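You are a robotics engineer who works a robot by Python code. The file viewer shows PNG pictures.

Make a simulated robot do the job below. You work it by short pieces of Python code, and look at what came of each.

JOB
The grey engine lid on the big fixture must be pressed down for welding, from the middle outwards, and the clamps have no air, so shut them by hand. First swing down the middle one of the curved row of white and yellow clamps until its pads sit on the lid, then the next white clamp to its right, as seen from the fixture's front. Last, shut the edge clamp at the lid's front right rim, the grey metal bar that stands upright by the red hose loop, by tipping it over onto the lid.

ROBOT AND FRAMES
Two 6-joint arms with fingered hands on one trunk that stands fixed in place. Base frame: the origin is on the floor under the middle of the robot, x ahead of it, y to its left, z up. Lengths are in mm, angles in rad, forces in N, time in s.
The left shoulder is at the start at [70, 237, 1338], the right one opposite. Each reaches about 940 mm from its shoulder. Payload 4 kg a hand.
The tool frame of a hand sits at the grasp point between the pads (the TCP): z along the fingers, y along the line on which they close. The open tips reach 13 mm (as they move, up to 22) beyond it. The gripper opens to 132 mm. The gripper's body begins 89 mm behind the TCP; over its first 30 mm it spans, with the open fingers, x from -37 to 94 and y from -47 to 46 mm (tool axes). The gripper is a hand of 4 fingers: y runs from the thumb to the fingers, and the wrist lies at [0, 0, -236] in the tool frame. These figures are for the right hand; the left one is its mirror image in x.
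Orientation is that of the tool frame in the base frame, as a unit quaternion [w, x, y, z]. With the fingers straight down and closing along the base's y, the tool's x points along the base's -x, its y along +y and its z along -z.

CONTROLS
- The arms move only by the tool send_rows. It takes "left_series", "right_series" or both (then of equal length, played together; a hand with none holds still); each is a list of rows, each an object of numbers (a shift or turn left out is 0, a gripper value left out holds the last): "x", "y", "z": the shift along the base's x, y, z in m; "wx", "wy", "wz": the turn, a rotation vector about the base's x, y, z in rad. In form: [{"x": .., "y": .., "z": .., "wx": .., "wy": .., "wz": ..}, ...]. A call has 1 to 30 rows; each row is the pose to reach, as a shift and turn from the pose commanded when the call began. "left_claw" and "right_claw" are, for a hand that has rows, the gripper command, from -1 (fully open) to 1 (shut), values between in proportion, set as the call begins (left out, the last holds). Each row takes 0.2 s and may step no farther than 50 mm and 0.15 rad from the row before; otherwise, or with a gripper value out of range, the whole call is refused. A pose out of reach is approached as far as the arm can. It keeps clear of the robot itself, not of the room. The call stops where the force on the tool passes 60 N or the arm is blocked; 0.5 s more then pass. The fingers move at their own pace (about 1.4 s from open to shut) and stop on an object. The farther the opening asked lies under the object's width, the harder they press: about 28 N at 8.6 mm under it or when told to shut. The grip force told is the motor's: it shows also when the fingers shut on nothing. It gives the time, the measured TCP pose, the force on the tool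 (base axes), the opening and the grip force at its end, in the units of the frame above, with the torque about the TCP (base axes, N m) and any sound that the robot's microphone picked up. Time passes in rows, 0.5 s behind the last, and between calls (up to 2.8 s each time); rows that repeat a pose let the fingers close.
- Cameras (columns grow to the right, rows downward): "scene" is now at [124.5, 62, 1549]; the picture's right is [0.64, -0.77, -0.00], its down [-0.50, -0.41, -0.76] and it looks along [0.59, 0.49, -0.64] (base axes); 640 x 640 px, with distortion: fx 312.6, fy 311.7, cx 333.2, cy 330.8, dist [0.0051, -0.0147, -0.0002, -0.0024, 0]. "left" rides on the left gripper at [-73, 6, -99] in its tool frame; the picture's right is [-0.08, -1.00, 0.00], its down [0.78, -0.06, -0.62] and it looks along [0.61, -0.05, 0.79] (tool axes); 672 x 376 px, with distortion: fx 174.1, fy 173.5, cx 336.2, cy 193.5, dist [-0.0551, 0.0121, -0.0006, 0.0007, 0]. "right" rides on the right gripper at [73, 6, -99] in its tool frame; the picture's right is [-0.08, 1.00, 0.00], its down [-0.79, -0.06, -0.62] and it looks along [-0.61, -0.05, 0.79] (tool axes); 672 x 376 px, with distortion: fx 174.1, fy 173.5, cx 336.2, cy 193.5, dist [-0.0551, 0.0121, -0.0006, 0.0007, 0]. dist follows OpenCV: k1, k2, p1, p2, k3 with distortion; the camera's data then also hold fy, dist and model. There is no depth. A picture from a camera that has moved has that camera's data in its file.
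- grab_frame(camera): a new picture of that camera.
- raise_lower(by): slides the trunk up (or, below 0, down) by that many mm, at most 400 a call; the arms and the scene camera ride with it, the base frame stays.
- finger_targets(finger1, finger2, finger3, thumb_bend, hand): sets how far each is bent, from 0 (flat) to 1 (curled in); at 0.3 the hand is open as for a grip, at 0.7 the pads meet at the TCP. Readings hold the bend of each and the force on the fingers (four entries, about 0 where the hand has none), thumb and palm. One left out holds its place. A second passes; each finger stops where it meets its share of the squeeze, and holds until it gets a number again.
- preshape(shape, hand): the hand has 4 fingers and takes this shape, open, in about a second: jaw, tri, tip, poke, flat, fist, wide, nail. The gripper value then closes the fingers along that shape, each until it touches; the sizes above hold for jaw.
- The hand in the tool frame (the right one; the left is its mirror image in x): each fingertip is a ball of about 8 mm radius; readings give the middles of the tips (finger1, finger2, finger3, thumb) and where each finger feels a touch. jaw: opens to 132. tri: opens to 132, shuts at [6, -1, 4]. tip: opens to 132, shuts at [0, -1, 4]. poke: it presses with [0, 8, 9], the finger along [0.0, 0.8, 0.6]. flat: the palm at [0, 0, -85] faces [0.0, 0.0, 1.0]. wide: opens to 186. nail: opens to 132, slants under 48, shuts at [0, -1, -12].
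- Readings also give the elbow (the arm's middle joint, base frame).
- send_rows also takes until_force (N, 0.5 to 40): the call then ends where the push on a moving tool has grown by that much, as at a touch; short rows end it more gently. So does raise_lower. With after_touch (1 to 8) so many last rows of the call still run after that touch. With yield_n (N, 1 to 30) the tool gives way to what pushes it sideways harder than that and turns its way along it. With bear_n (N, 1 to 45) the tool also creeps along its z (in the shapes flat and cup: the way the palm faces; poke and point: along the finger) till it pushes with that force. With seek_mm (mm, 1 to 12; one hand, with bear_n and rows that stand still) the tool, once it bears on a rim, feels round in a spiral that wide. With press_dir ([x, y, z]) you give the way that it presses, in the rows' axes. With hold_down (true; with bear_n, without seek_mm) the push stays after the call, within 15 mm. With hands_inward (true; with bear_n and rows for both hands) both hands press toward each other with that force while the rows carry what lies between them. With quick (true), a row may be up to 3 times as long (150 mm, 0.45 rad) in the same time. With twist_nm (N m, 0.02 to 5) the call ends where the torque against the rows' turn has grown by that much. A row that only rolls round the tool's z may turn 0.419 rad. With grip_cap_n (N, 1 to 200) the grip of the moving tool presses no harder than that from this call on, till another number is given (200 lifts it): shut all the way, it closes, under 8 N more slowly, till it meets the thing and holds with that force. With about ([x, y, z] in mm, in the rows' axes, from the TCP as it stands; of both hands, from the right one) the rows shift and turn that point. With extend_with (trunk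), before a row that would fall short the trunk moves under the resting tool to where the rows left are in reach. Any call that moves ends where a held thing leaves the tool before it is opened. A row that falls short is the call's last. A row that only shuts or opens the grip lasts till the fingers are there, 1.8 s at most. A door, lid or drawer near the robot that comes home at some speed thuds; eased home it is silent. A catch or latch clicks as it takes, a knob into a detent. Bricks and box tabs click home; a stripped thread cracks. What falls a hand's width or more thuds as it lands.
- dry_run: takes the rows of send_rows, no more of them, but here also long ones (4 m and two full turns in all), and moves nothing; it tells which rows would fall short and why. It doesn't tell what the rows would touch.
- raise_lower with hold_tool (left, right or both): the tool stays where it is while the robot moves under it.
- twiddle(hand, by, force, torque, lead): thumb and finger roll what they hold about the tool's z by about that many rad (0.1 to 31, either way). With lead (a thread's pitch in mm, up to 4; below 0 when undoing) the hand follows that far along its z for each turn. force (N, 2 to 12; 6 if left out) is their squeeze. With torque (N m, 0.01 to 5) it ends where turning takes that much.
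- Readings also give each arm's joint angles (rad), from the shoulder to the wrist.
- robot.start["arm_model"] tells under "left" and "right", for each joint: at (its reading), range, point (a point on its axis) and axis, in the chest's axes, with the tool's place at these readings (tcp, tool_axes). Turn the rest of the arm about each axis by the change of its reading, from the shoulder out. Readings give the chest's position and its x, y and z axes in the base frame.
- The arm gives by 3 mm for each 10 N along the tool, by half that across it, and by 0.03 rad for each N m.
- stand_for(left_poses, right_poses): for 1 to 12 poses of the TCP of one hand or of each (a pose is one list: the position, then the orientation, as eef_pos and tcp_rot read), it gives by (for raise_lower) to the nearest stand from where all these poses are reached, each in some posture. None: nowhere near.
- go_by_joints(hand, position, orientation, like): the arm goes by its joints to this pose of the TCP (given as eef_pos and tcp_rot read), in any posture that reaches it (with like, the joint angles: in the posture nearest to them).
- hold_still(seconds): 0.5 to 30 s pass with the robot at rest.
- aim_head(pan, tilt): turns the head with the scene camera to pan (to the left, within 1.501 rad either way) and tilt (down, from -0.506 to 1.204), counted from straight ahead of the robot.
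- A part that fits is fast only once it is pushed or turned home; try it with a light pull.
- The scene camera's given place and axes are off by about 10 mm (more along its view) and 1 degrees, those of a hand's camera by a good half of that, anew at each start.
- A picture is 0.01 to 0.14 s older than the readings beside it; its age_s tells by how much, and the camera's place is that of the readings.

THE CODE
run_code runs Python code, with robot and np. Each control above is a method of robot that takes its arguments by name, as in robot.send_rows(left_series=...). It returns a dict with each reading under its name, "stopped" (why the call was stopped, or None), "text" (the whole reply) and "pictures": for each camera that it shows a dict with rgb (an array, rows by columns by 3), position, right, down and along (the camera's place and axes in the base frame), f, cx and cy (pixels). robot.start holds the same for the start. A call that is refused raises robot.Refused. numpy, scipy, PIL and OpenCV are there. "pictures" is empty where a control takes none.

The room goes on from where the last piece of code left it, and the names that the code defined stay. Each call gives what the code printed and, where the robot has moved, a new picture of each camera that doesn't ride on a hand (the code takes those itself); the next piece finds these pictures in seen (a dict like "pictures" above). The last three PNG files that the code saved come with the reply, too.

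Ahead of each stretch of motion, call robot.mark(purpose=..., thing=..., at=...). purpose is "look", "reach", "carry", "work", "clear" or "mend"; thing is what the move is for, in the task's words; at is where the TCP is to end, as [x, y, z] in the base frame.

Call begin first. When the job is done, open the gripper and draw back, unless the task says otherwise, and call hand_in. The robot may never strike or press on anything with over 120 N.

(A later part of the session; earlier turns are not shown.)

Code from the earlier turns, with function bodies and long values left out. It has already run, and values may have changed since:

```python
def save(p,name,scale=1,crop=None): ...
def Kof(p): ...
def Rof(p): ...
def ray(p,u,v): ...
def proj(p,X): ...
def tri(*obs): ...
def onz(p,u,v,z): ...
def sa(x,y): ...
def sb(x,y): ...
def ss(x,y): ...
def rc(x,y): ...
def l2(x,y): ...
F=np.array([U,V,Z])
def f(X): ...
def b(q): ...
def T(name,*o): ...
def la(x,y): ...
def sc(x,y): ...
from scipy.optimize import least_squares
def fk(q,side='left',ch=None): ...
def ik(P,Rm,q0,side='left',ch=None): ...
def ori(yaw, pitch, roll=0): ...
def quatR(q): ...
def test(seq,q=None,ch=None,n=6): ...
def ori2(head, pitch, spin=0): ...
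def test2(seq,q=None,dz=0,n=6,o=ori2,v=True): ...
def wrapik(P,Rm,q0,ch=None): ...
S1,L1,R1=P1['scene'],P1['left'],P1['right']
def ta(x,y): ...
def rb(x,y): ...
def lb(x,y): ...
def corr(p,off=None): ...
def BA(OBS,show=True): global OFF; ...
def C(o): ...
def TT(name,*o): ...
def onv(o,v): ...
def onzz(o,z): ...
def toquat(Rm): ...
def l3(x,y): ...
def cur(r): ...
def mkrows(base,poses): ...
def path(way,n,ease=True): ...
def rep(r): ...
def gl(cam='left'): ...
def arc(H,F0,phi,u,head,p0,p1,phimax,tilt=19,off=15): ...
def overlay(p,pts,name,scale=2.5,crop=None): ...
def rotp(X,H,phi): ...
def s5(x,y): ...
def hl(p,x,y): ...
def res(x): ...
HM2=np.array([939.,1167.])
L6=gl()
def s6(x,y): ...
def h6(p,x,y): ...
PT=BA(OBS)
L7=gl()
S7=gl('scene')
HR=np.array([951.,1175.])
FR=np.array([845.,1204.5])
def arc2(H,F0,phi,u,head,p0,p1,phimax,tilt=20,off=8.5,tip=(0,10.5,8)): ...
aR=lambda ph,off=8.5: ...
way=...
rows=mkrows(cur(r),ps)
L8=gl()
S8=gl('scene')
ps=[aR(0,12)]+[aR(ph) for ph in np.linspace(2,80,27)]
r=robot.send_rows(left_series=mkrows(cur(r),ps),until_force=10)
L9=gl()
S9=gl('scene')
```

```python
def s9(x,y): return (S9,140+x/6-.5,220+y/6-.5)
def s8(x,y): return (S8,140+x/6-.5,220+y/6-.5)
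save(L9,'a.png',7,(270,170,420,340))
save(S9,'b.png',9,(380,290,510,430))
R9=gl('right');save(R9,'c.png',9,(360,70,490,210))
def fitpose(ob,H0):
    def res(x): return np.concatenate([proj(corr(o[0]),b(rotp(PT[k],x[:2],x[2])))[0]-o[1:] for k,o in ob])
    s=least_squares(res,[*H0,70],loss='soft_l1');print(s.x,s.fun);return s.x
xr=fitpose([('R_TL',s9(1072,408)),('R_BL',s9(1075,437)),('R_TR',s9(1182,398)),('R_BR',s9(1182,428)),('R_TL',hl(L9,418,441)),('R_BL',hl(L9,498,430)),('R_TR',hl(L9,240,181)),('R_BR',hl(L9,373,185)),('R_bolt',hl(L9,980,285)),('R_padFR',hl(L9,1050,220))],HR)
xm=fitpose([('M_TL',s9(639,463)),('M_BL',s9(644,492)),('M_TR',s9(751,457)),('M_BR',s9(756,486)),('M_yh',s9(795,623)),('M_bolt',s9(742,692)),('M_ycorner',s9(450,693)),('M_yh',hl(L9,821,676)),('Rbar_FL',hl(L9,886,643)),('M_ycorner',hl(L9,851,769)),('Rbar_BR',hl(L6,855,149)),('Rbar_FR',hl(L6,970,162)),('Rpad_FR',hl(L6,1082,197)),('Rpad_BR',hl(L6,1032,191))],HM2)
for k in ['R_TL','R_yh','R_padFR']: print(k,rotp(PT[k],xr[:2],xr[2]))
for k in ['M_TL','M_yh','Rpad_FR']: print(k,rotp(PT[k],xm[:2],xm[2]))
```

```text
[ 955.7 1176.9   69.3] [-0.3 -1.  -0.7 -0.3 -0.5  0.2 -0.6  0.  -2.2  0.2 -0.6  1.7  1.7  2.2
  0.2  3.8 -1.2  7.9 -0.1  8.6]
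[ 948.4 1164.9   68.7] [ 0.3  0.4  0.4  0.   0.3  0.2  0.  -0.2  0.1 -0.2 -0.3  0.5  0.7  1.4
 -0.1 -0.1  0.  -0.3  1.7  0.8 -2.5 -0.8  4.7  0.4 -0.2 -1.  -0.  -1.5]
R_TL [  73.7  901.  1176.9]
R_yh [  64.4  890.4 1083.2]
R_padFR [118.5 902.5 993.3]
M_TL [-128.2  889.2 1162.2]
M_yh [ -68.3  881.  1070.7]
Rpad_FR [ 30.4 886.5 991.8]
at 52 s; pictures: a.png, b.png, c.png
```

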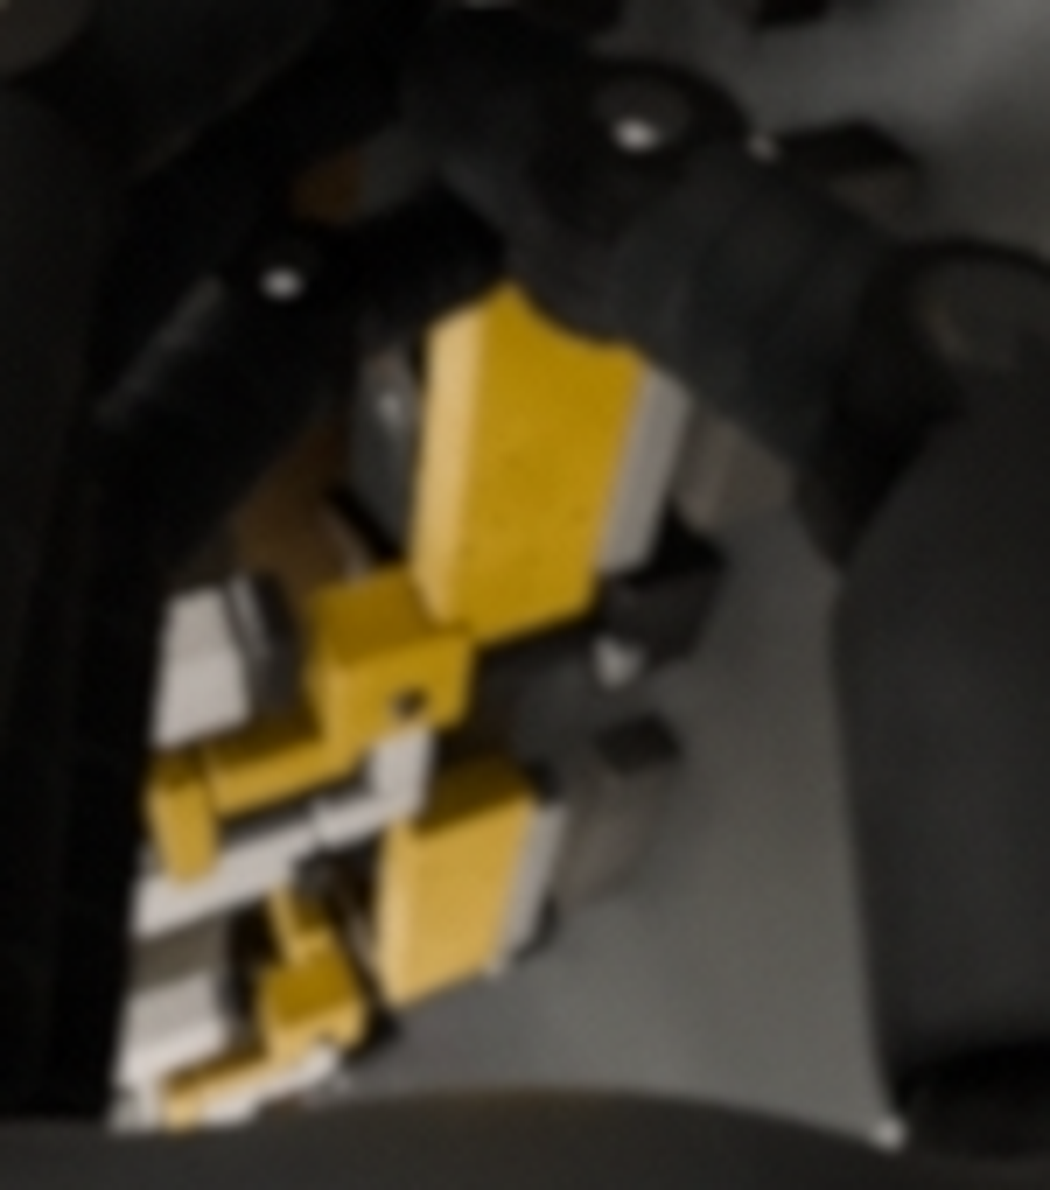

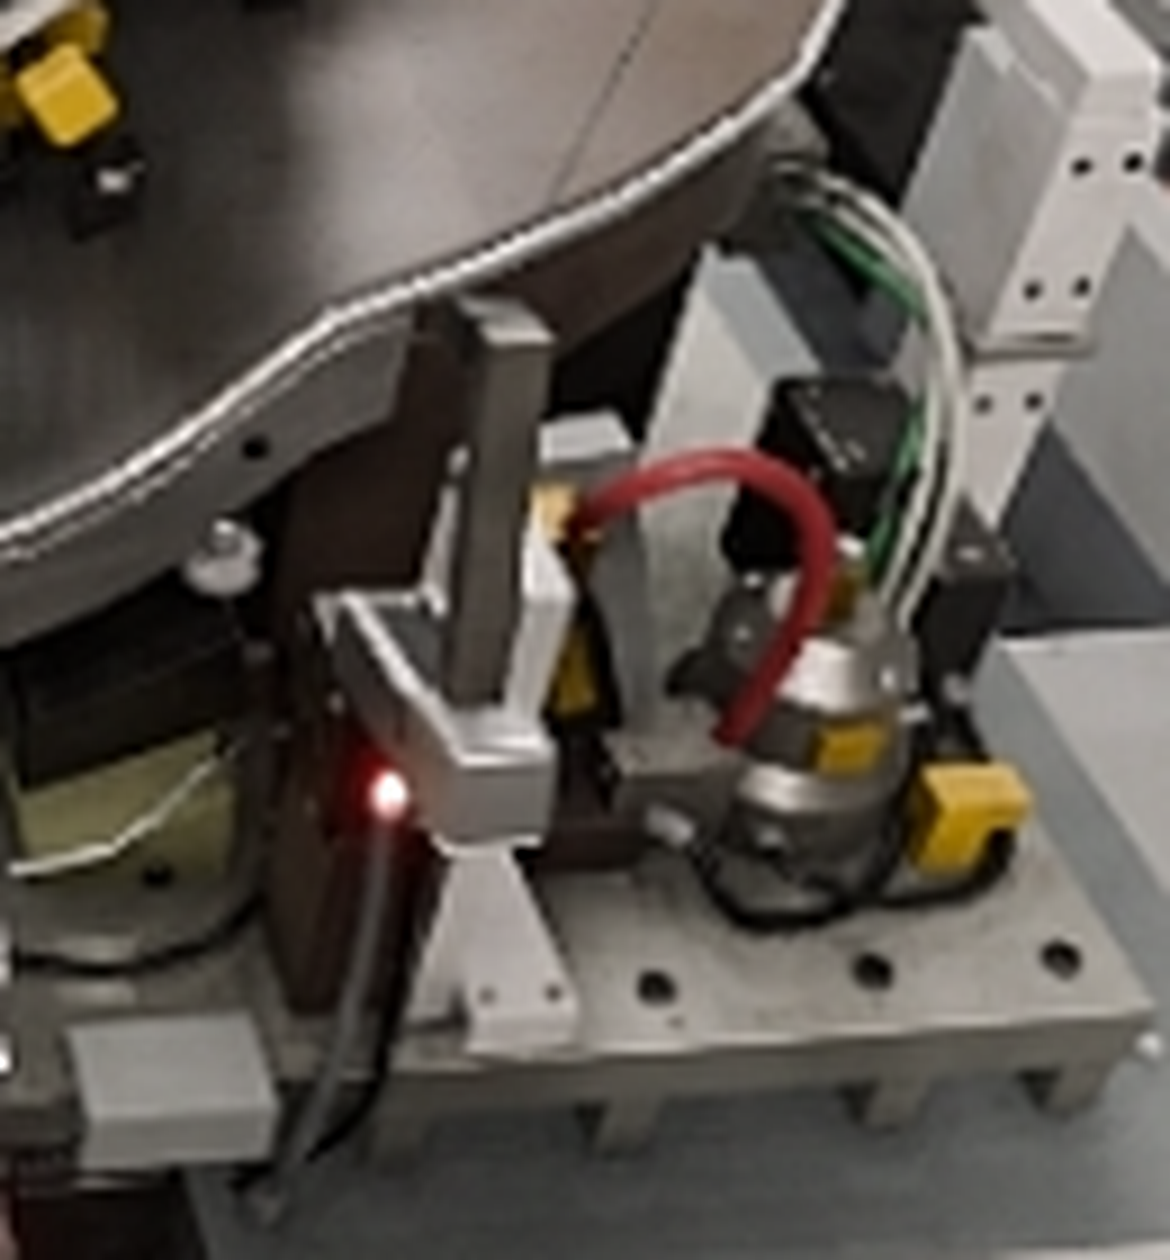

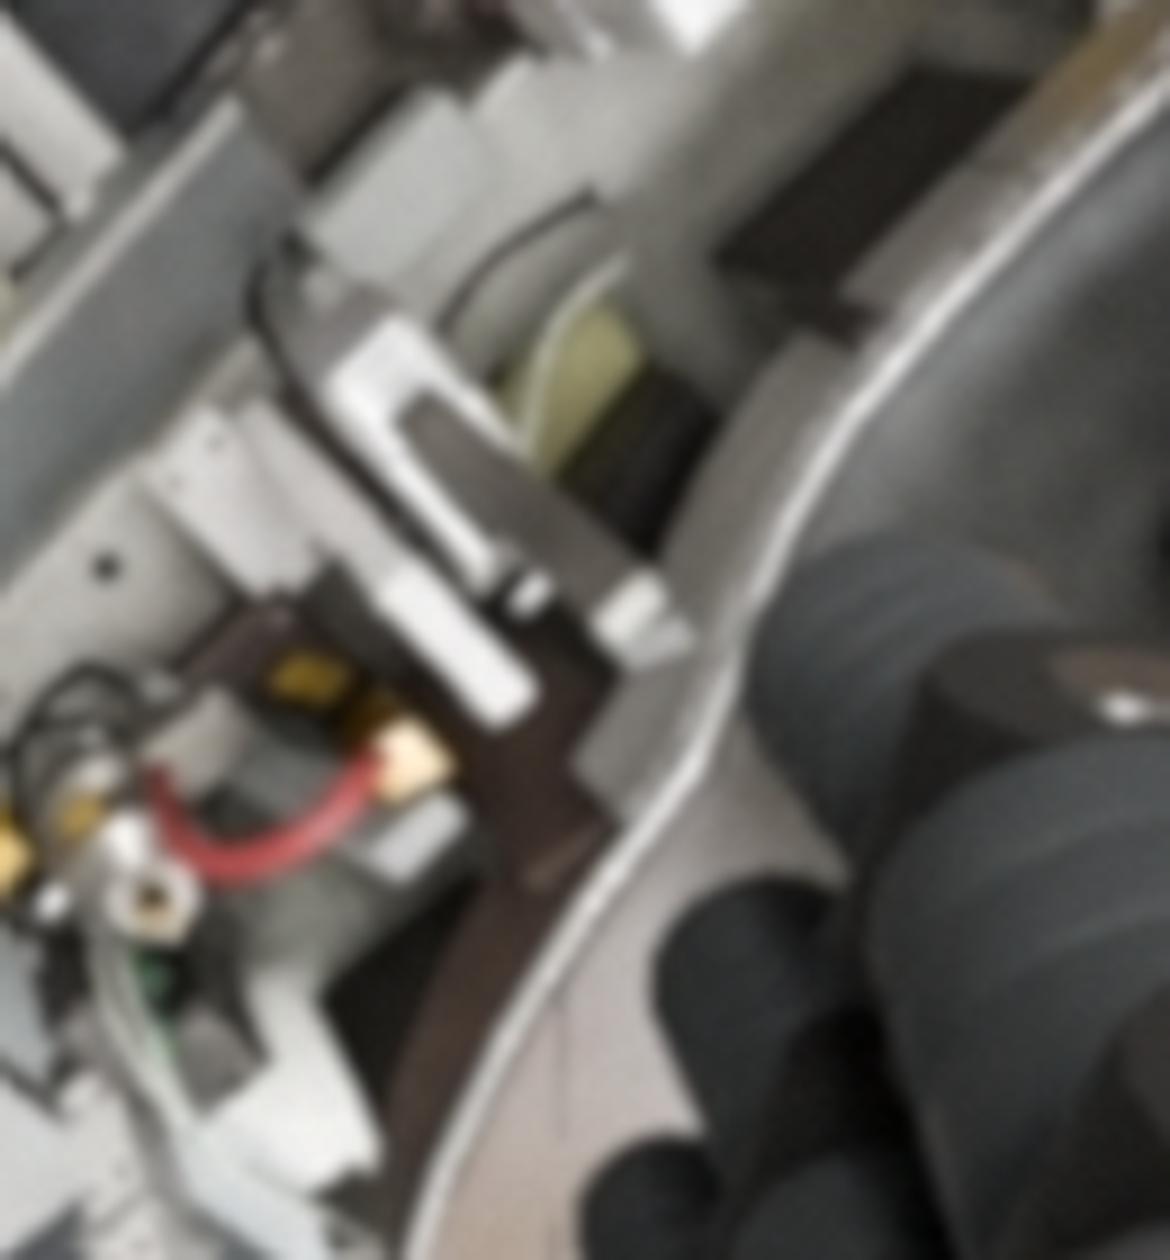

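```python
def e9(x,y): return (S9,380+x/9-.5,290+y/9-.5)
def r9(x,y): return (R9,360+x/9-.5,70+y/9-.5)
E={}
E['topFL']=TT('topFL',e9(490,343),sb(447,358),r9(652,575))
E['topFR']=TT('topFR',e9(552,340),sb(503,353),r9(598,622))
E['padback']=TT('padback',e9(480,298),r9(668,652))
E['baseL']=TT('baseL',e9(450,706),sb(418,677),r9(425,392))
E['baseR']=TT('baseR',e9(503,703),sb(462,675),r9(395,415))
E['blkFL']=TT('blkFL',e9(462,765),sb(418,728),r9(395,312),rc(402,572))
E['blkFR']=TT('blkFR',e9(552,757),sb(502,722),r9(328,380),rc(348,622))
E['blkBL']=TT('blkBL',e9(345,597),sb(322,600),r9(525,445))
E['postF']=TT('postFR',e9(570,598),r9(378,595))
save(S9,'a.png',9,(10,300,140,400))
save(L1,'b.png',10,(100,90,220,190))
overlay(S9,E,'c.png',9,(380,290,510,430))
```

```text
topFL [ 350.9  713.6 1154.3] [1.6, 1.7, 2.5]
topFR [ 367.7  711.7 1156.3] [1.6, 1.9, 3.3]
padback [ 358.2  738.3 1151.4] [1.2, 1.2]
baseL [ 353.7  684.  1040.8] [1.0, 1.3, 1.4]
baseR [ 365.4  678.4 1046.9] [1.2, 2.0, 3.2]
blkFL [ 345.2  657.7 1043.6] [2.2, 1.8, 1.0, 2.0]
blkFR [ 372.1  656.8 1045. ] [1.3, 2.3, 2.2, 1.2]
blkBL [ 337.7  728.3 1039.1] [3.5, 2.5, 5.9]
postFR [ 402.7  723.4 1042.6] [1.7, 1.7]
at 52 s; pictures: a.png, b.png, c.png
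```

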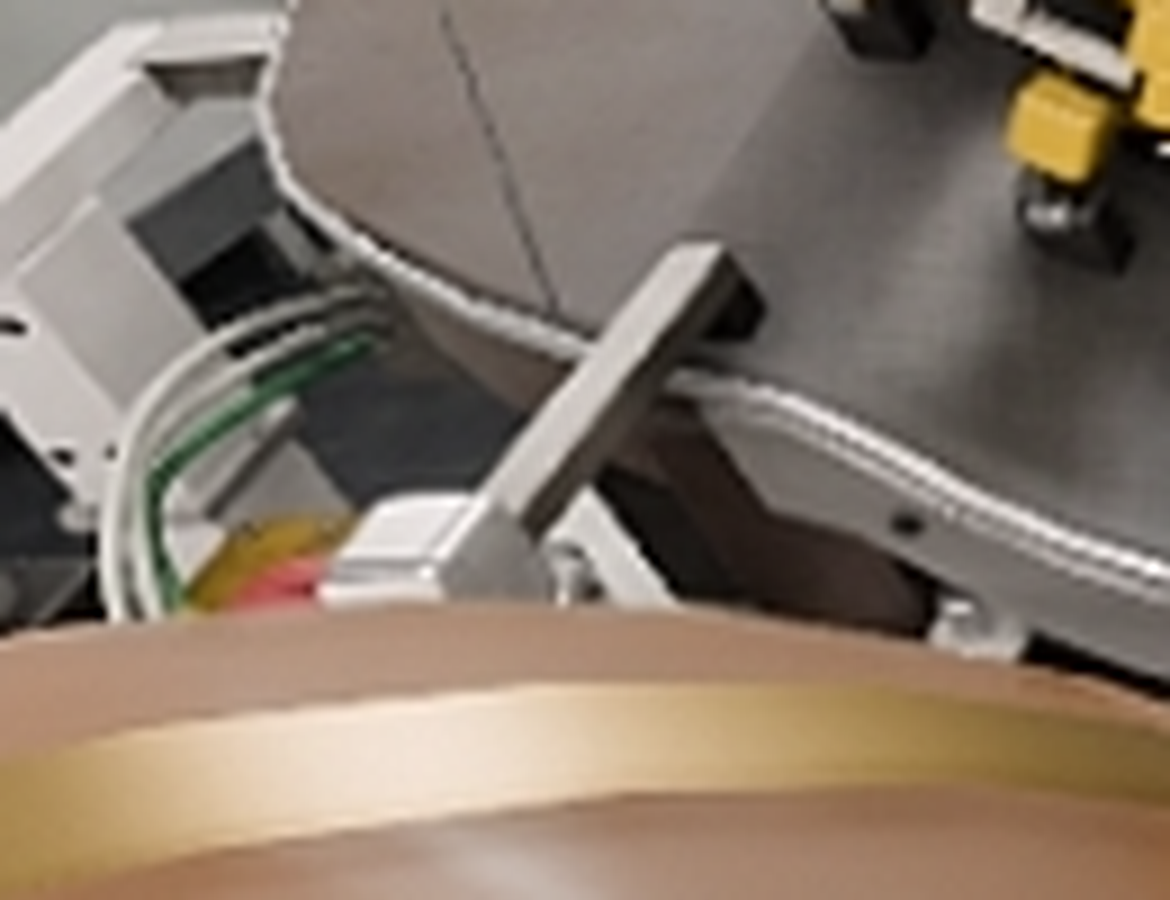

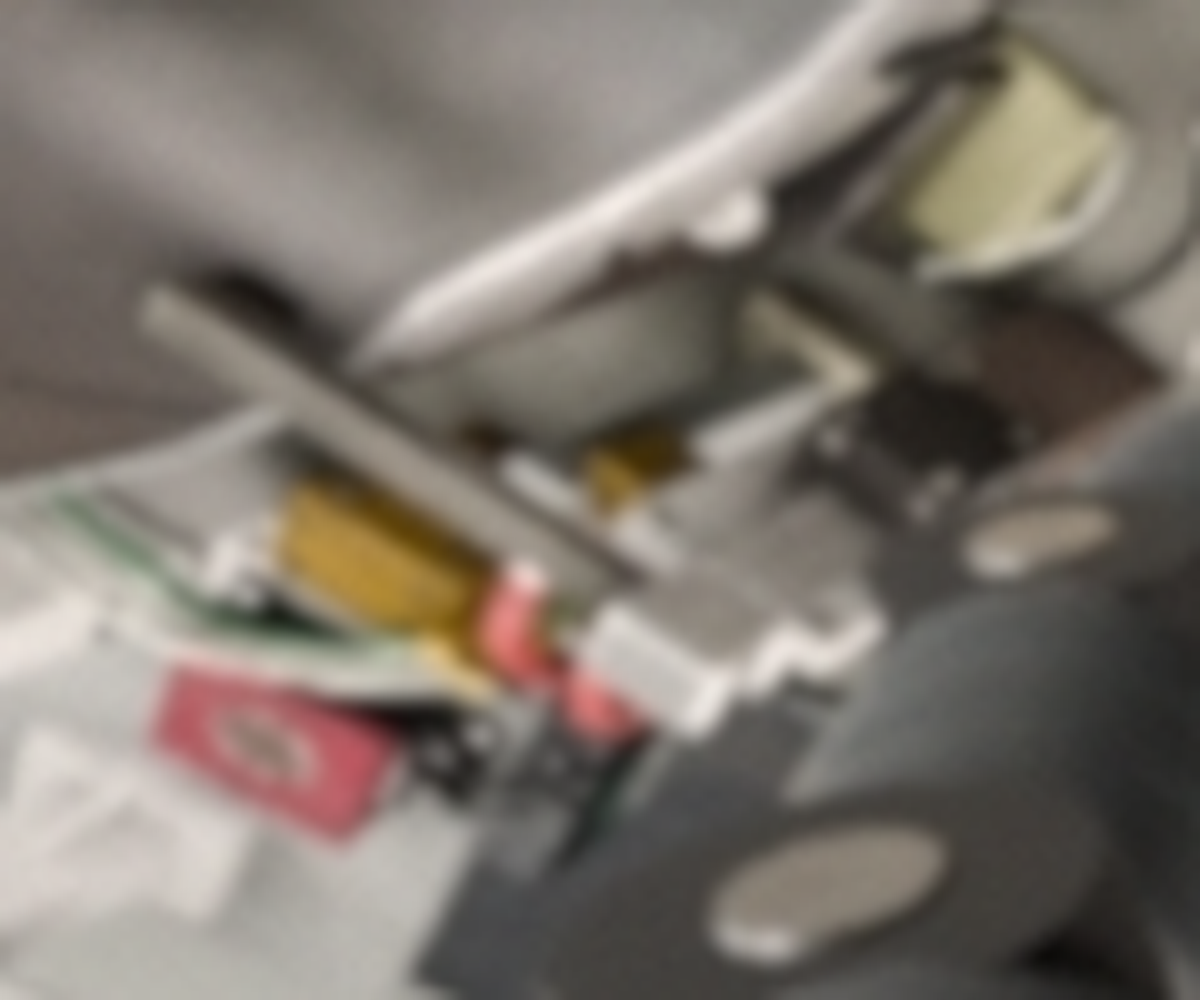

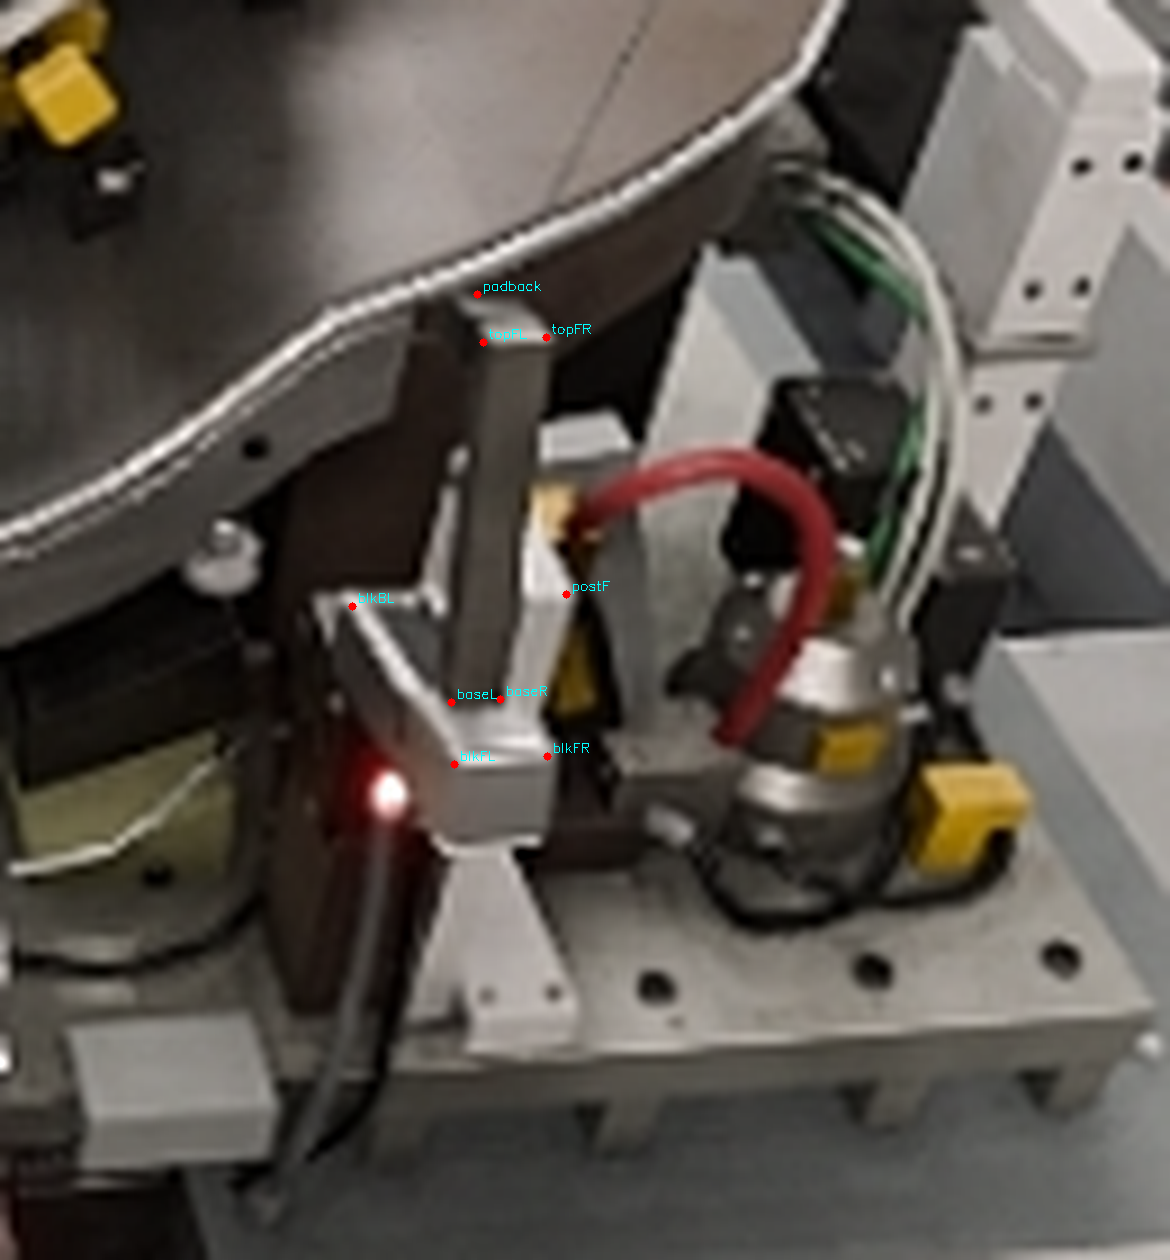

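```python
def q9(x,y): return (S9,10+x/9-.5,300+y/9-.5)
def l10(x,y): return (L1,100+x/10-.5,90+y/10-.5)
TT('twin tipL',sc(445,808),q9(678,245),la(388,800),l10(140,315))
TT('twin tipR',sc(483,805),q9(722,243),la(395,782),l10(160,283))
TT('twin blk far R',sc(268,982),q9(487,497),l10(612,603))
TT('twin blk near R',sc(222,1045),q9(430,575),l10(720,675))
TT('twin base R',sc(288,1002),q9(505,508),l10(612,585))
HE=np.array([755.,1001.]);FE=np.array([702.,1117.])
def aE(ph,off=8.5,u=359.5):
    a=-np.radians(ph);Rr=np.array([[np.cos(a),-np.sin(a)],[np.sin(a),np.cos(a)]])
    n=Rr@np.array([-np.cos(np.radians(16)),np.sin(np.radians(16))])
    pit=20+(54-20)*ph/74;head=-20
    P=np.r_[u,HE+Rr@(FE-HE)+off*n]-F@ori2(head,pit)@np.array([0,10.5,8])
    return np.r_[P,head,pit,0]
test2([tuple(float(x) for x in aE(p,o).round()) for p,o in [(0,30),(0,8.5),(25,8.5),(50,8.5),(74,8.5),(82,8.5)]],q=np.array(r['left_joint angles']),dz=110)
c0=f(r['left_eef_pos'])
way=[(*c0,0,21,0),(65,845,1080,0,21,0),(110,765,1110,-4,21,0),(220,680,1125,-12,20,0),(315,655,1122,-18,20,0),aE(0,28)]
ps=path(way,17)
rows=mkrows(cur(r),ps)
d=robot.dry_run(left_series=rows)['text'];print(d)
if 'every row is in reach' in d:
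    robot.mark(purpose='reach',thing='edge clamp at the front right rim',at=b(ps[-1][:3]).round().tolist())
    r=robot.send_rows(left_series=rows);rep(r)
    L10=gl();S10=gl('scene');R10=gl('right')
    overlay(L10,E,'a.png')
    save(S10,'b.png',5,(220,230,520,430))
    save(R10,'c.png',7,(330,40,500,210))
```

```text
twin tipL [-597.   892.6 1088.3] [1.3, 1.7, 1.1, 1.0]
twin tipR [-580.2  889.2 1090.7] [1.3, 1.7, 0.5, 2.0]
twin blk far R [-576.5  762.3 1102.5] [0.8, 1.2, 1.6]
twin blk near R [-572.6  729.2 1103.9] [1.8, 1.4, 0.4]
twin base R [-581.7  769.2 1090.6] [0.6, 1.4, 0.9]
(356.0, 663.0, 1118.0, -20.0, 20.0, 0.0) q [0.25, -0.31, 0.0, 1.63, -0.89, -0.77, 0.58] e 0.0 elbow [  41.2  219.9 1123.7] wrist [ 280.   454.4 1198.8]
(356.0, 683.0, 1112.0, -20.0, 20.0, 0.0) q [0.28, -0.26, 0.0, 1.58, -0.86, -0.77, 0.62] e 0.0 elbow [  37.5  242.1 1122.8] wrist [ 280.   474.4 1192.8]
(355.0, 738.0, 1129.0, -20.0, 31.0, 0.0) q [0.48, -0.12, 0.0, 1.49, -0.57, -1.04, 0.48] e 0.0 elbow [  49.7  322.1 1145.6] wrist [ 285.7  547.7 1250.7]
(355.0, 794.0, 1122.0, -20.0, 43.0, 0.0) q [0.7, 0.0, 0.0, 1.23, -0.34, -1.18, 0.44] e 0.0 elbow [  62.   397.8 1192.2] wrist [ 295.9  631.6 1283.2]
(355.0, 839.0, 1093.0, -20.0, 54.0, 0.0) q [0.94, 0.08, 0.0, 0.8, -0.2, -1.15, 0.42] e 0.0 elbow [  79.8  453.2 1259.6] wrist [ 307.5  708.5 1284.2]
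(355.0, 851.0, 1079.0, -20.0, 58.0, 0.0) q [1.07, 0.09, 0.0, 0.53, -0.17, -1.08, 0.41] e 0.0 elbow [  90.9  472.2 1301.3] wrist [ 312.1  733.4 1279.4]
left hand would fall short: row 12, 13, 14, 15, 16, 17 (row 12: the arm would meet the robot's body; short by 18.0 mm and 0.017 rad; the last pose is in reach with the trunk moved by -450.0 mm; with extend_with the robot looks for a place from which the rows are in reach)
left fingertips at the last pose, as now bent (base frame): [[736.0, 201.0, 1113.0], [734.0, 226.0, 1124.0], [716.0, 243.0, 1113.0], [726.0, 222.0, 1116.0]]
at 54 s; pictures: scene
```

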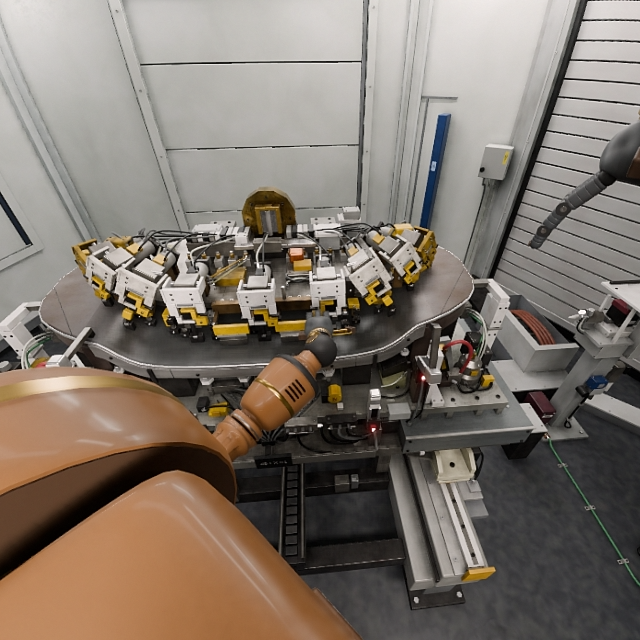

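```python
HE=np.array([756.,1005.]);FE=np.array([704.,1124.])
def mkE(h0,h1,p0,p1):
    def aE(ph,off=8.5,u=359.5):
        a=-np.radians(ph);Rr=np.array([[np.cos(a),-np.sin(a)],[np.sin(a),np.cos(a)]])
        n=Rr@np.array([-np.cos(np.radians(16)),np.sin(np.radians(16))])
        pit=p0+(p1-p0)*ph/74;head=h0+(h1-h0)*ph/74
        P=np.r_[u,HE+Rr@(FE-HE)+off*n]-F@ori2(head,pit)@np.array([0,10.5,8])
        return np.r_[P,head,pit,0]
    return aE
for h0,h1,p0,p1 in [(-20,-20,40,55),(-20,-20,48,55),(-30,-25,35,55),(-30,-25,42,55),(-40,-30,30,55),(-40,-30,38,55)]:
    aE=mkE(h0,h1,p0,p1);pe=aE(0,26)
    way=[(*c0,0,21,0),(65,845,1080,0,22,0),(115,775,1115,h0*.3,21+(p0-21)*.4,0),(225,705,1138,h0*.75,21+(p0-21)*.85,0),(315,672,1138,h0,p0,0),pe]
    ps=list(path(way,17))+[aE(p) for p in np.linspace(0,80,12)]
    print(h0,h1,p0,p1,robot.dry_run(left_series=mkrows(cur(r),ps))['text'].split('\n')[0])
    test2([tuple(float(x) for x in p.round()) for p in [pe,aE(80)]],q=np.array(r['left_joint angles']),dz=110)
```

```text
-20 -20 40 55 left hand would fall short: row 15, 16, 17 (row 15: the arm would meet the robot's body; short by 7.0 mm and 0.0 rad; another posture of the arm reaches the last pose; with extend_with the robot looks for a place from which the rows are in reach)
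(355.0, 667.0, 1128.0, -20.0, 40.0, 0.0) q [0.43, -0.26, 0.0, 1.64, -0.6, -1.25, 0.38] e 0.0 elbow [  68.7  275.7 1144.3] wrist [ 293.1  496.9 1279.9]
(355.0, 853.0, 1086.0, -20.0, 56.0, 0.0) q [1.03, 0.09, 0.0, 0.61, -0.18, -1.09, 0.41] e 0.0 elbow [  87.   468.1 1289.3] wrist [ 309.8  728.9 1281.9]
-20 -20 48 55 every row is in reach
(355.0, 667.0, 1130.0, -20.0, 48.0, 0.0) q [0.51, -0.22, 0.0, 1.59, -0.51, -1.43, 0.37] e 0.0 elbow [  78.5  303.5 1157.4] wrist [ 300.9  518.4 1305.6]
(355.0, 853.0, 1086.0, -20.0, 56.0, 0.0) q [1.03, 0.09, 0.0, 0.61, -0.18, -1.09, 0.41] e 0.0 elbow [  87.   468.1 1289.3] wrist [ 309.8  728.9 1281.9]
-30 -25 35 55 left hand would fall short: row 17 (row 17: the arm would meet the robot's body; short by 8.0 mm and 0.0 rad; another posture of the arm reaches the last pose; with extend_with the robot looks for a place from which the rows are in reach)
(353.0, 668.0, 1127.0, -30.0, 35.0, 0.0) q [0.35, -0.19, 0.0, 1.72, -0.41, -1.13, 0.22] e 0.0 elbow [  36.3  275.  1126.5] wrist [ 256.2  500.4 1262.6]
(354.0, 853.0, 1086.0, -25.0, 57.0, 0.0) q [1.02, 0.11, 0.0, 0.63, -0.1, -1.1, 0.29] e 0.0 elbow [  81.1  472.  1287.9] wrist [ 299.6  736.4 1284.2]
-30 -25 42 55 every row is in reach
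(353.0, 668.0, 1129.0, -30.0, 42.0, 0.0) q [0.42, -0.17, 0.0, 1.69, -0.37, -1.29, 0.21] e 0.0 elbow [  48.3  296.6 1137.2] wrist [ 265.2  516.  1287.1]
(354.0, 853.0, 1086.0, -25.0, 56.0, 0.0) q [1.0, 0.11, 0.0, 0.66, -0.11, -1.09, 0.3] e 0.0 elbow [  78.9  469.5 1281.2] wrist [ 298.1  733.3 1281.9]
-40 -30 30 55 every row is in reach
(352.0, 670.0, 1126.0, -40.0, 30.0, 0.0) q [0.29, -0.09, 0.0, 1.77, -0.17, -1.01, 0.07] e 0.0 elbow [  -1.4  286.8 1113.1] wrist [ 220.4  513.3 1244.2]
(353.0, 854.0, 1086.0, -29.0, 57.0, 0.0) q [1.01, 0.13, 0.0, 0.64, -0.04, -1.09, 0.2] e 0.0 elbow [  75.4  474.4 1284.7] wrist [ 290.6  741.5 1284.2]
-40 -30 38 55 every row is in reach
(351.0, 669.0, 1128.0, -40.0, 38.0, 0.0) q [0.36, -0.09, 0.0, 1.75, -0.15, -1.21, 0.06] e 0.0 elbow [  14.8  306.3 1124. ] wrist [ 231.3  526.4 1273.5]
(353.0, 854.0, 1086.0, -29.0, 56.0, 0.0) q [0.99, 0.13, 0.0, 0.68, -0.04, -1.09, 0.2] e 0.0 elbow [  73.1  471.9 1278.2] wrist [ 288.9  738.5 1281.9]
at 59 s; pictures: scene
```

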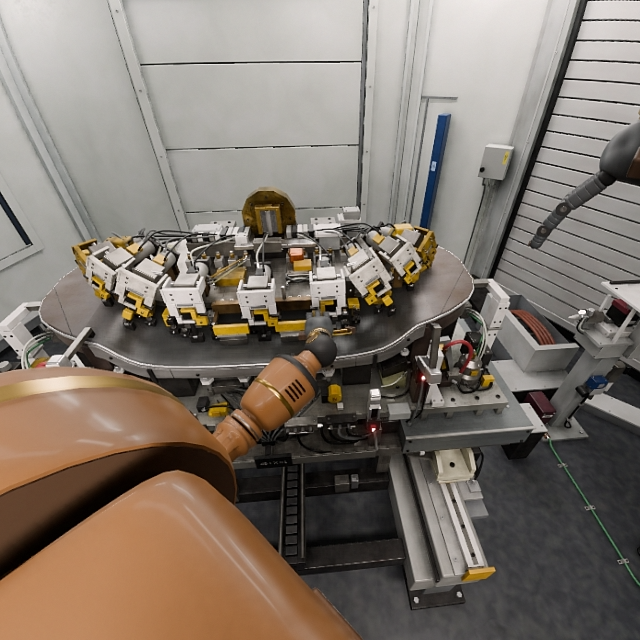

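```python
h0,h1,p0,p1=-28,-22,45,55
aE=mkE(h0,h1,p0,p1);pe=aE(0,28)
way=[(*c0,0,21,0),(65,845,1080,0,22,0),(115,775,1115,h0*.3,21+(p0-21)*.4,0),(225,705,1138,h0*.75,21+(p0-21)*.85,0),(312,670,1138,h0,p0,0),pe]
ps=path(way,17);rows=mkrows(cur(r),ps)
d=robot.dry_run(left_series=rows)['text'];print(d)
if 'every row is in reach' in d:
    robot.mark(purpose='reach',thing='edge clamp at the front right rim',at=b(ps[-1][:3]).round().tolist())
    r=robot.send_rows(left_series=rows);rep(r);print(ps[-1])
    L10=gl();S10=gl('scene');R10=gl('right')
    overlay(L10,E,'a.png')
    save(S10,'b.png',5,(220,230,520,430))
    save(R10,'c.png',7,(330,40,500,210))
```

```text
every row is in reach
left fingertips at the last pose, as now bent (base frame): [[729.0, 201.0, 1125.0], [735.0, 227.0, 1131.0], [716.0, 245.0, 1125.0], [725.0, 224.0, 1130.0]]
t 66.1 stopped None tcp [ 354.   669.6 1128.5] F [-0.2 -0.4 -0.4] tq [-0.03, 0.02, 0.03] ff [0.0, 0.0, 0.1, 0.0, 0.0, 0.1] q [0.463, -0.176, 0.0, 1.651, -0.391, -1.351, 0.241]
tips [[-23.8, -0.1, 4.6], [0.1, 11.0, 8.3], [23.3, -0.4, 3.8], [0.9, 0.3, 0.8]]
  | left joints allow a turn about the tool's z of: [3.142, -2.618]
[ 353.4  665.5 1130.   -28.    45.     0. ]
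at 68 s; pictures: scene, a.png, b.png, c.png
```

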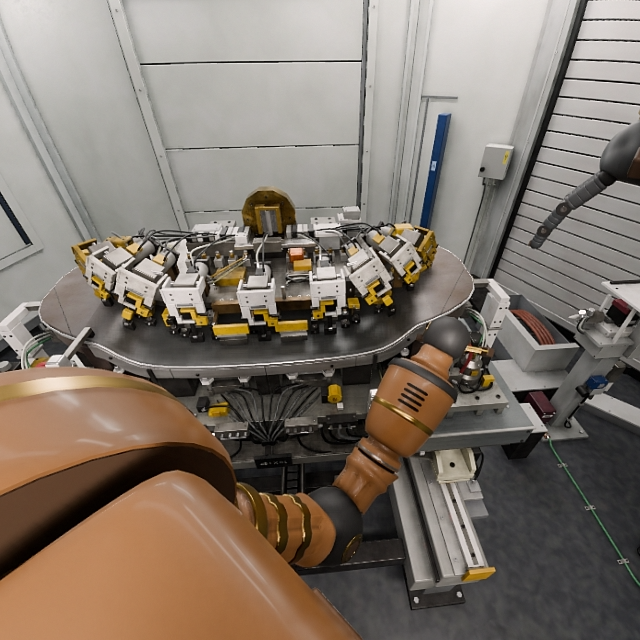

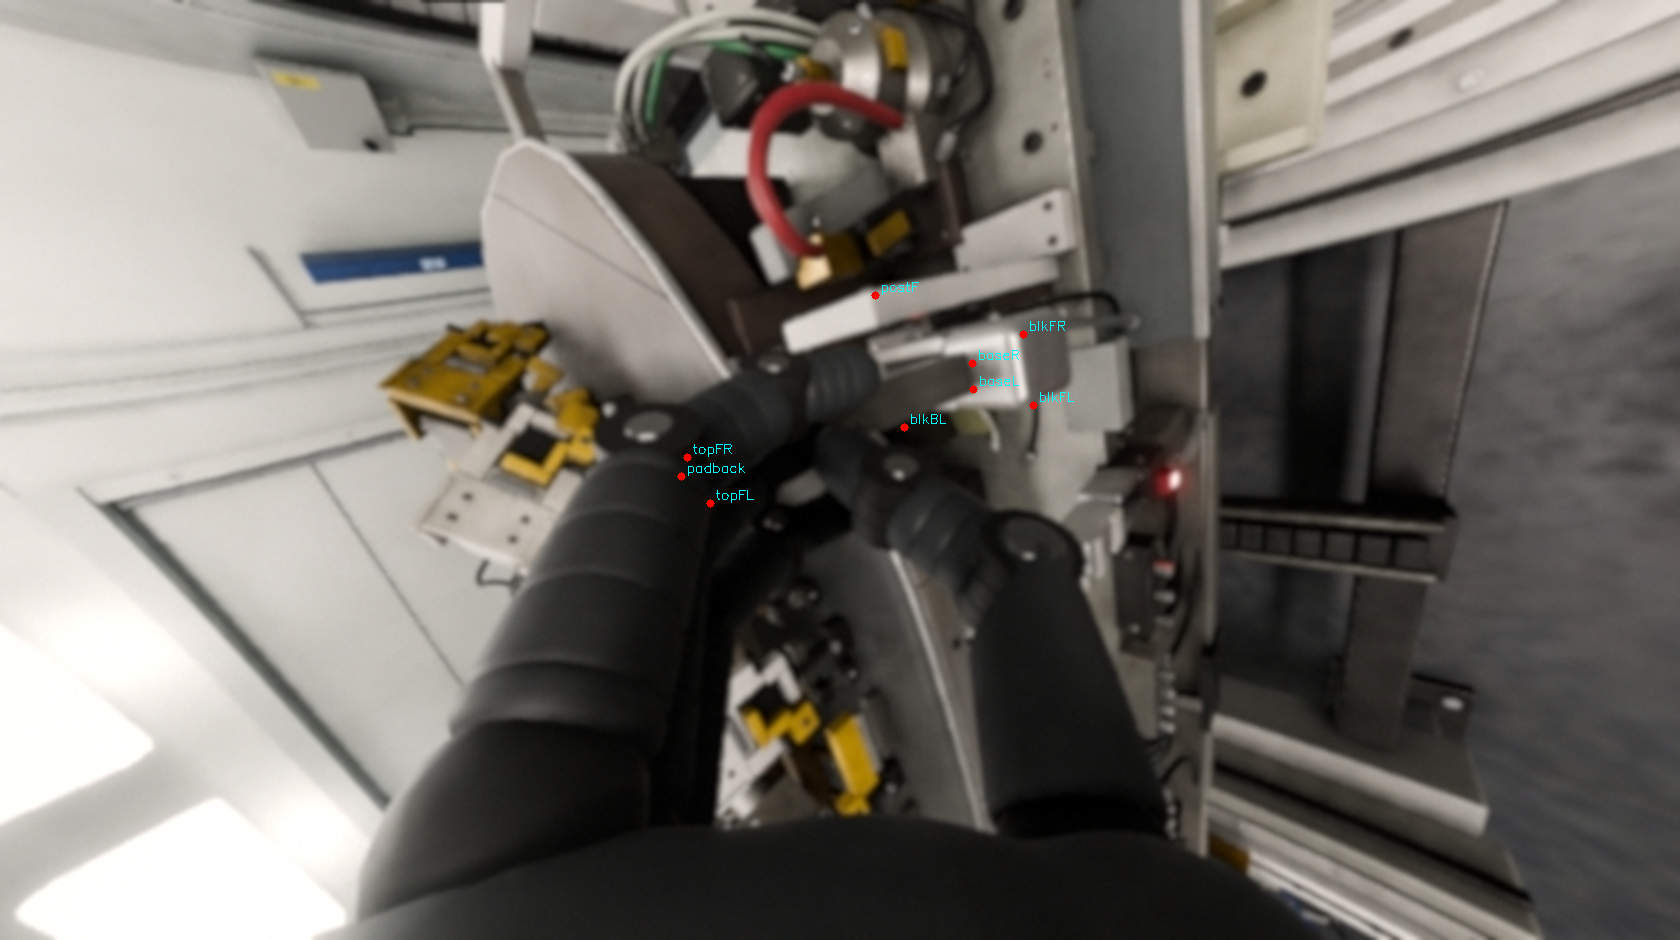

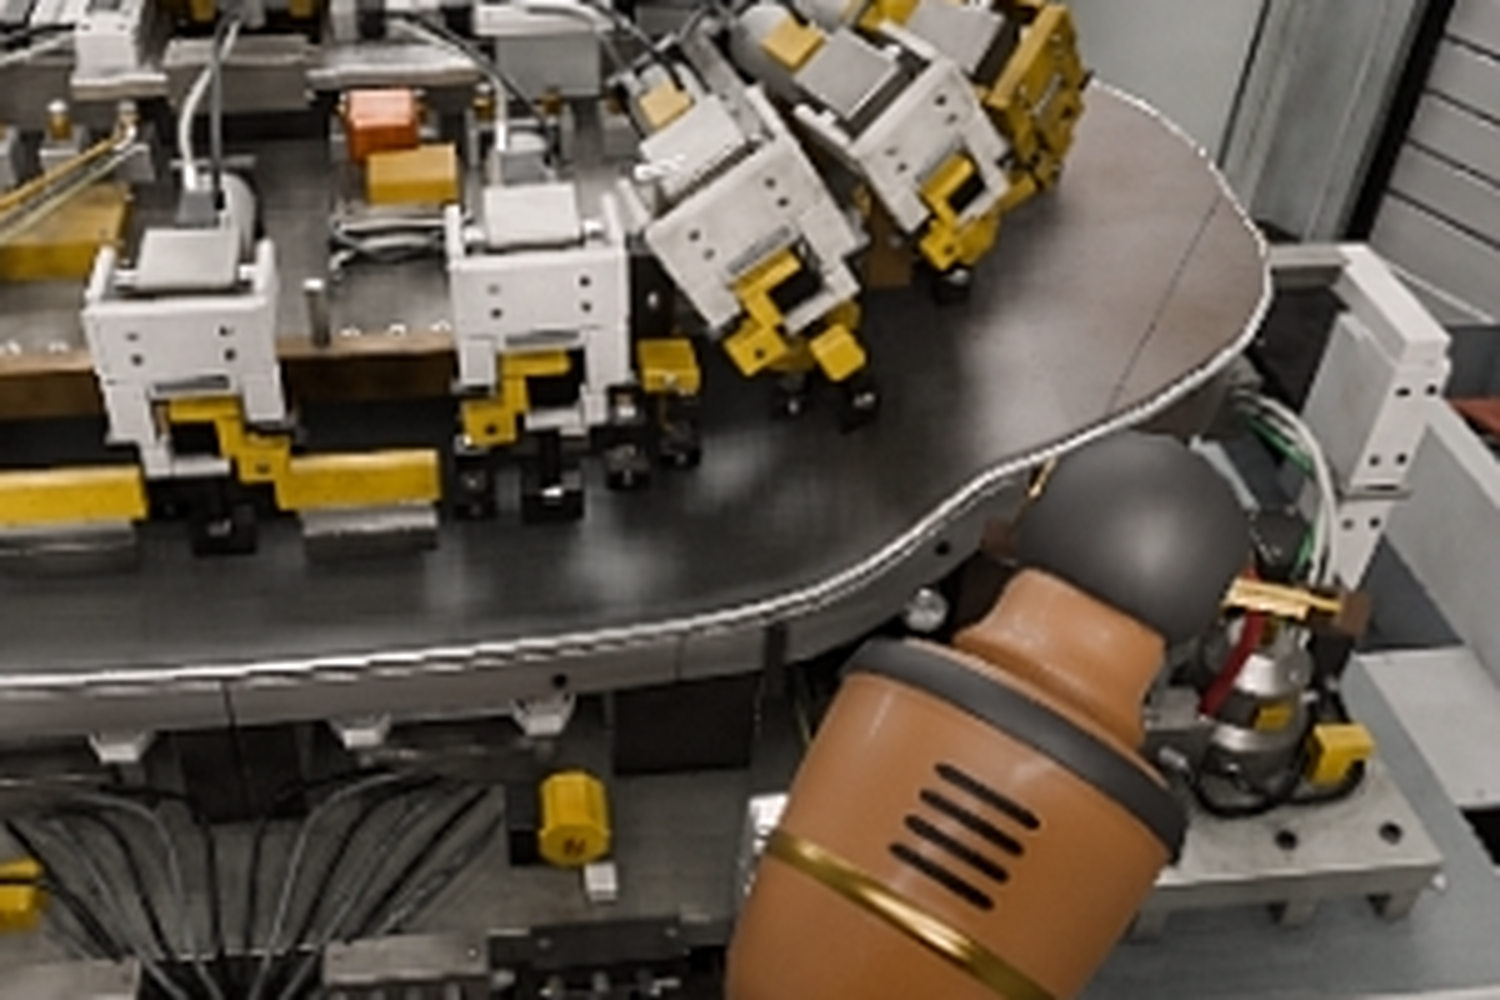

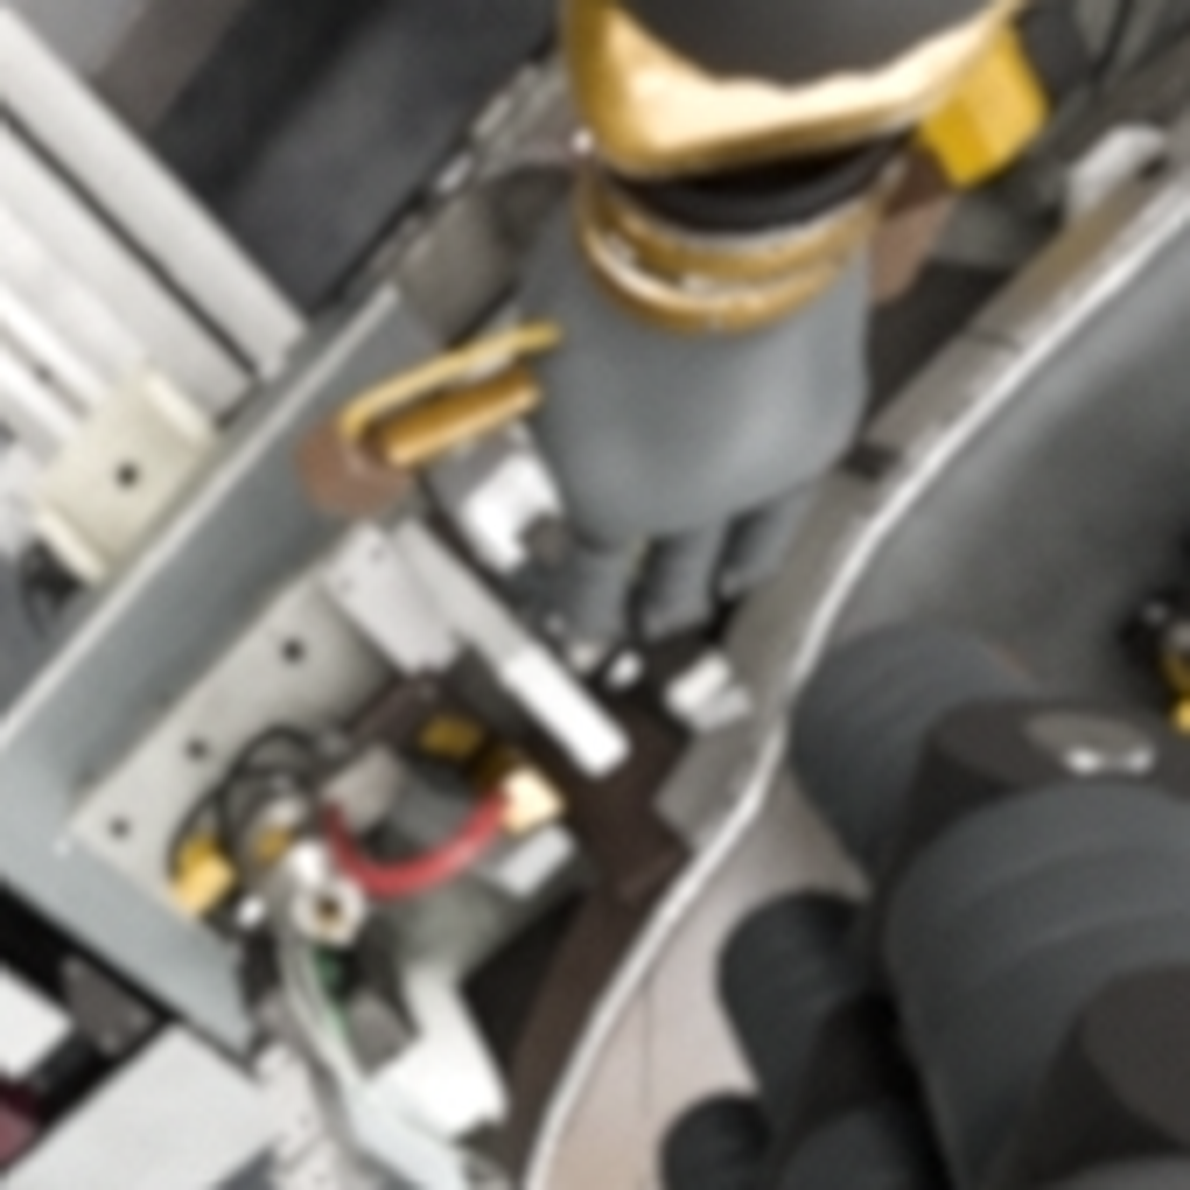

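```python
ps=[aE(0,16)]+[aE(ph) for ph in np.linspace(0,82,28)]
robot.mark(purpose='work',thing='edge clamp at the front right rim',at=b(aE(74)[:3]).round().tolist())
r=robot.send_rows(left_series=mkrows(cur(r),ps),until_force=11);rep(r);print(aE(74))
def gl(cam='left'):
    g=robot.grab_frame(camera=cam)
    if 'heard' in g['text']: print(g['text'])
    p=g['pictures'][cam];p['cam']=cam;return p
L11=gl();S11=gl('scene');R11=gl('right')
overlay(L11,{k:rotp(E[k],HE,-74) for k in E if k!='postF'},'a.png')
save(S11,'b.png',5,(220,230,520,430))
save(R11,'c.png',7,(330,40,520,230))
```

```text
t 77.4 stopped None tcp [ 355.7  855.7 1091.7] F [-1.4 -1.8  8.2] tq [0.05, -0.12, 0.03] ff [0.7, 0.0, 0.1, 0.0, 0.0, 0.0] q [1.04, 0.098, 0.0, 0.59, -0.159, -1.065, 0.386]
tips [[-23.2, -10.3, -0.3], [0.5, 11.0, 8.7], [23.6, -10.2, -0.5], [0.1, 4.3, -0.5]]
  | left joints allow a turn about the tool's z of: [3.316, -2.618]
  | heard: click
[ 354.6  843.8 1096.8  -22.    55.     0. ]
at 78 s; pictures: scene, a.png, b.png, c.png
```

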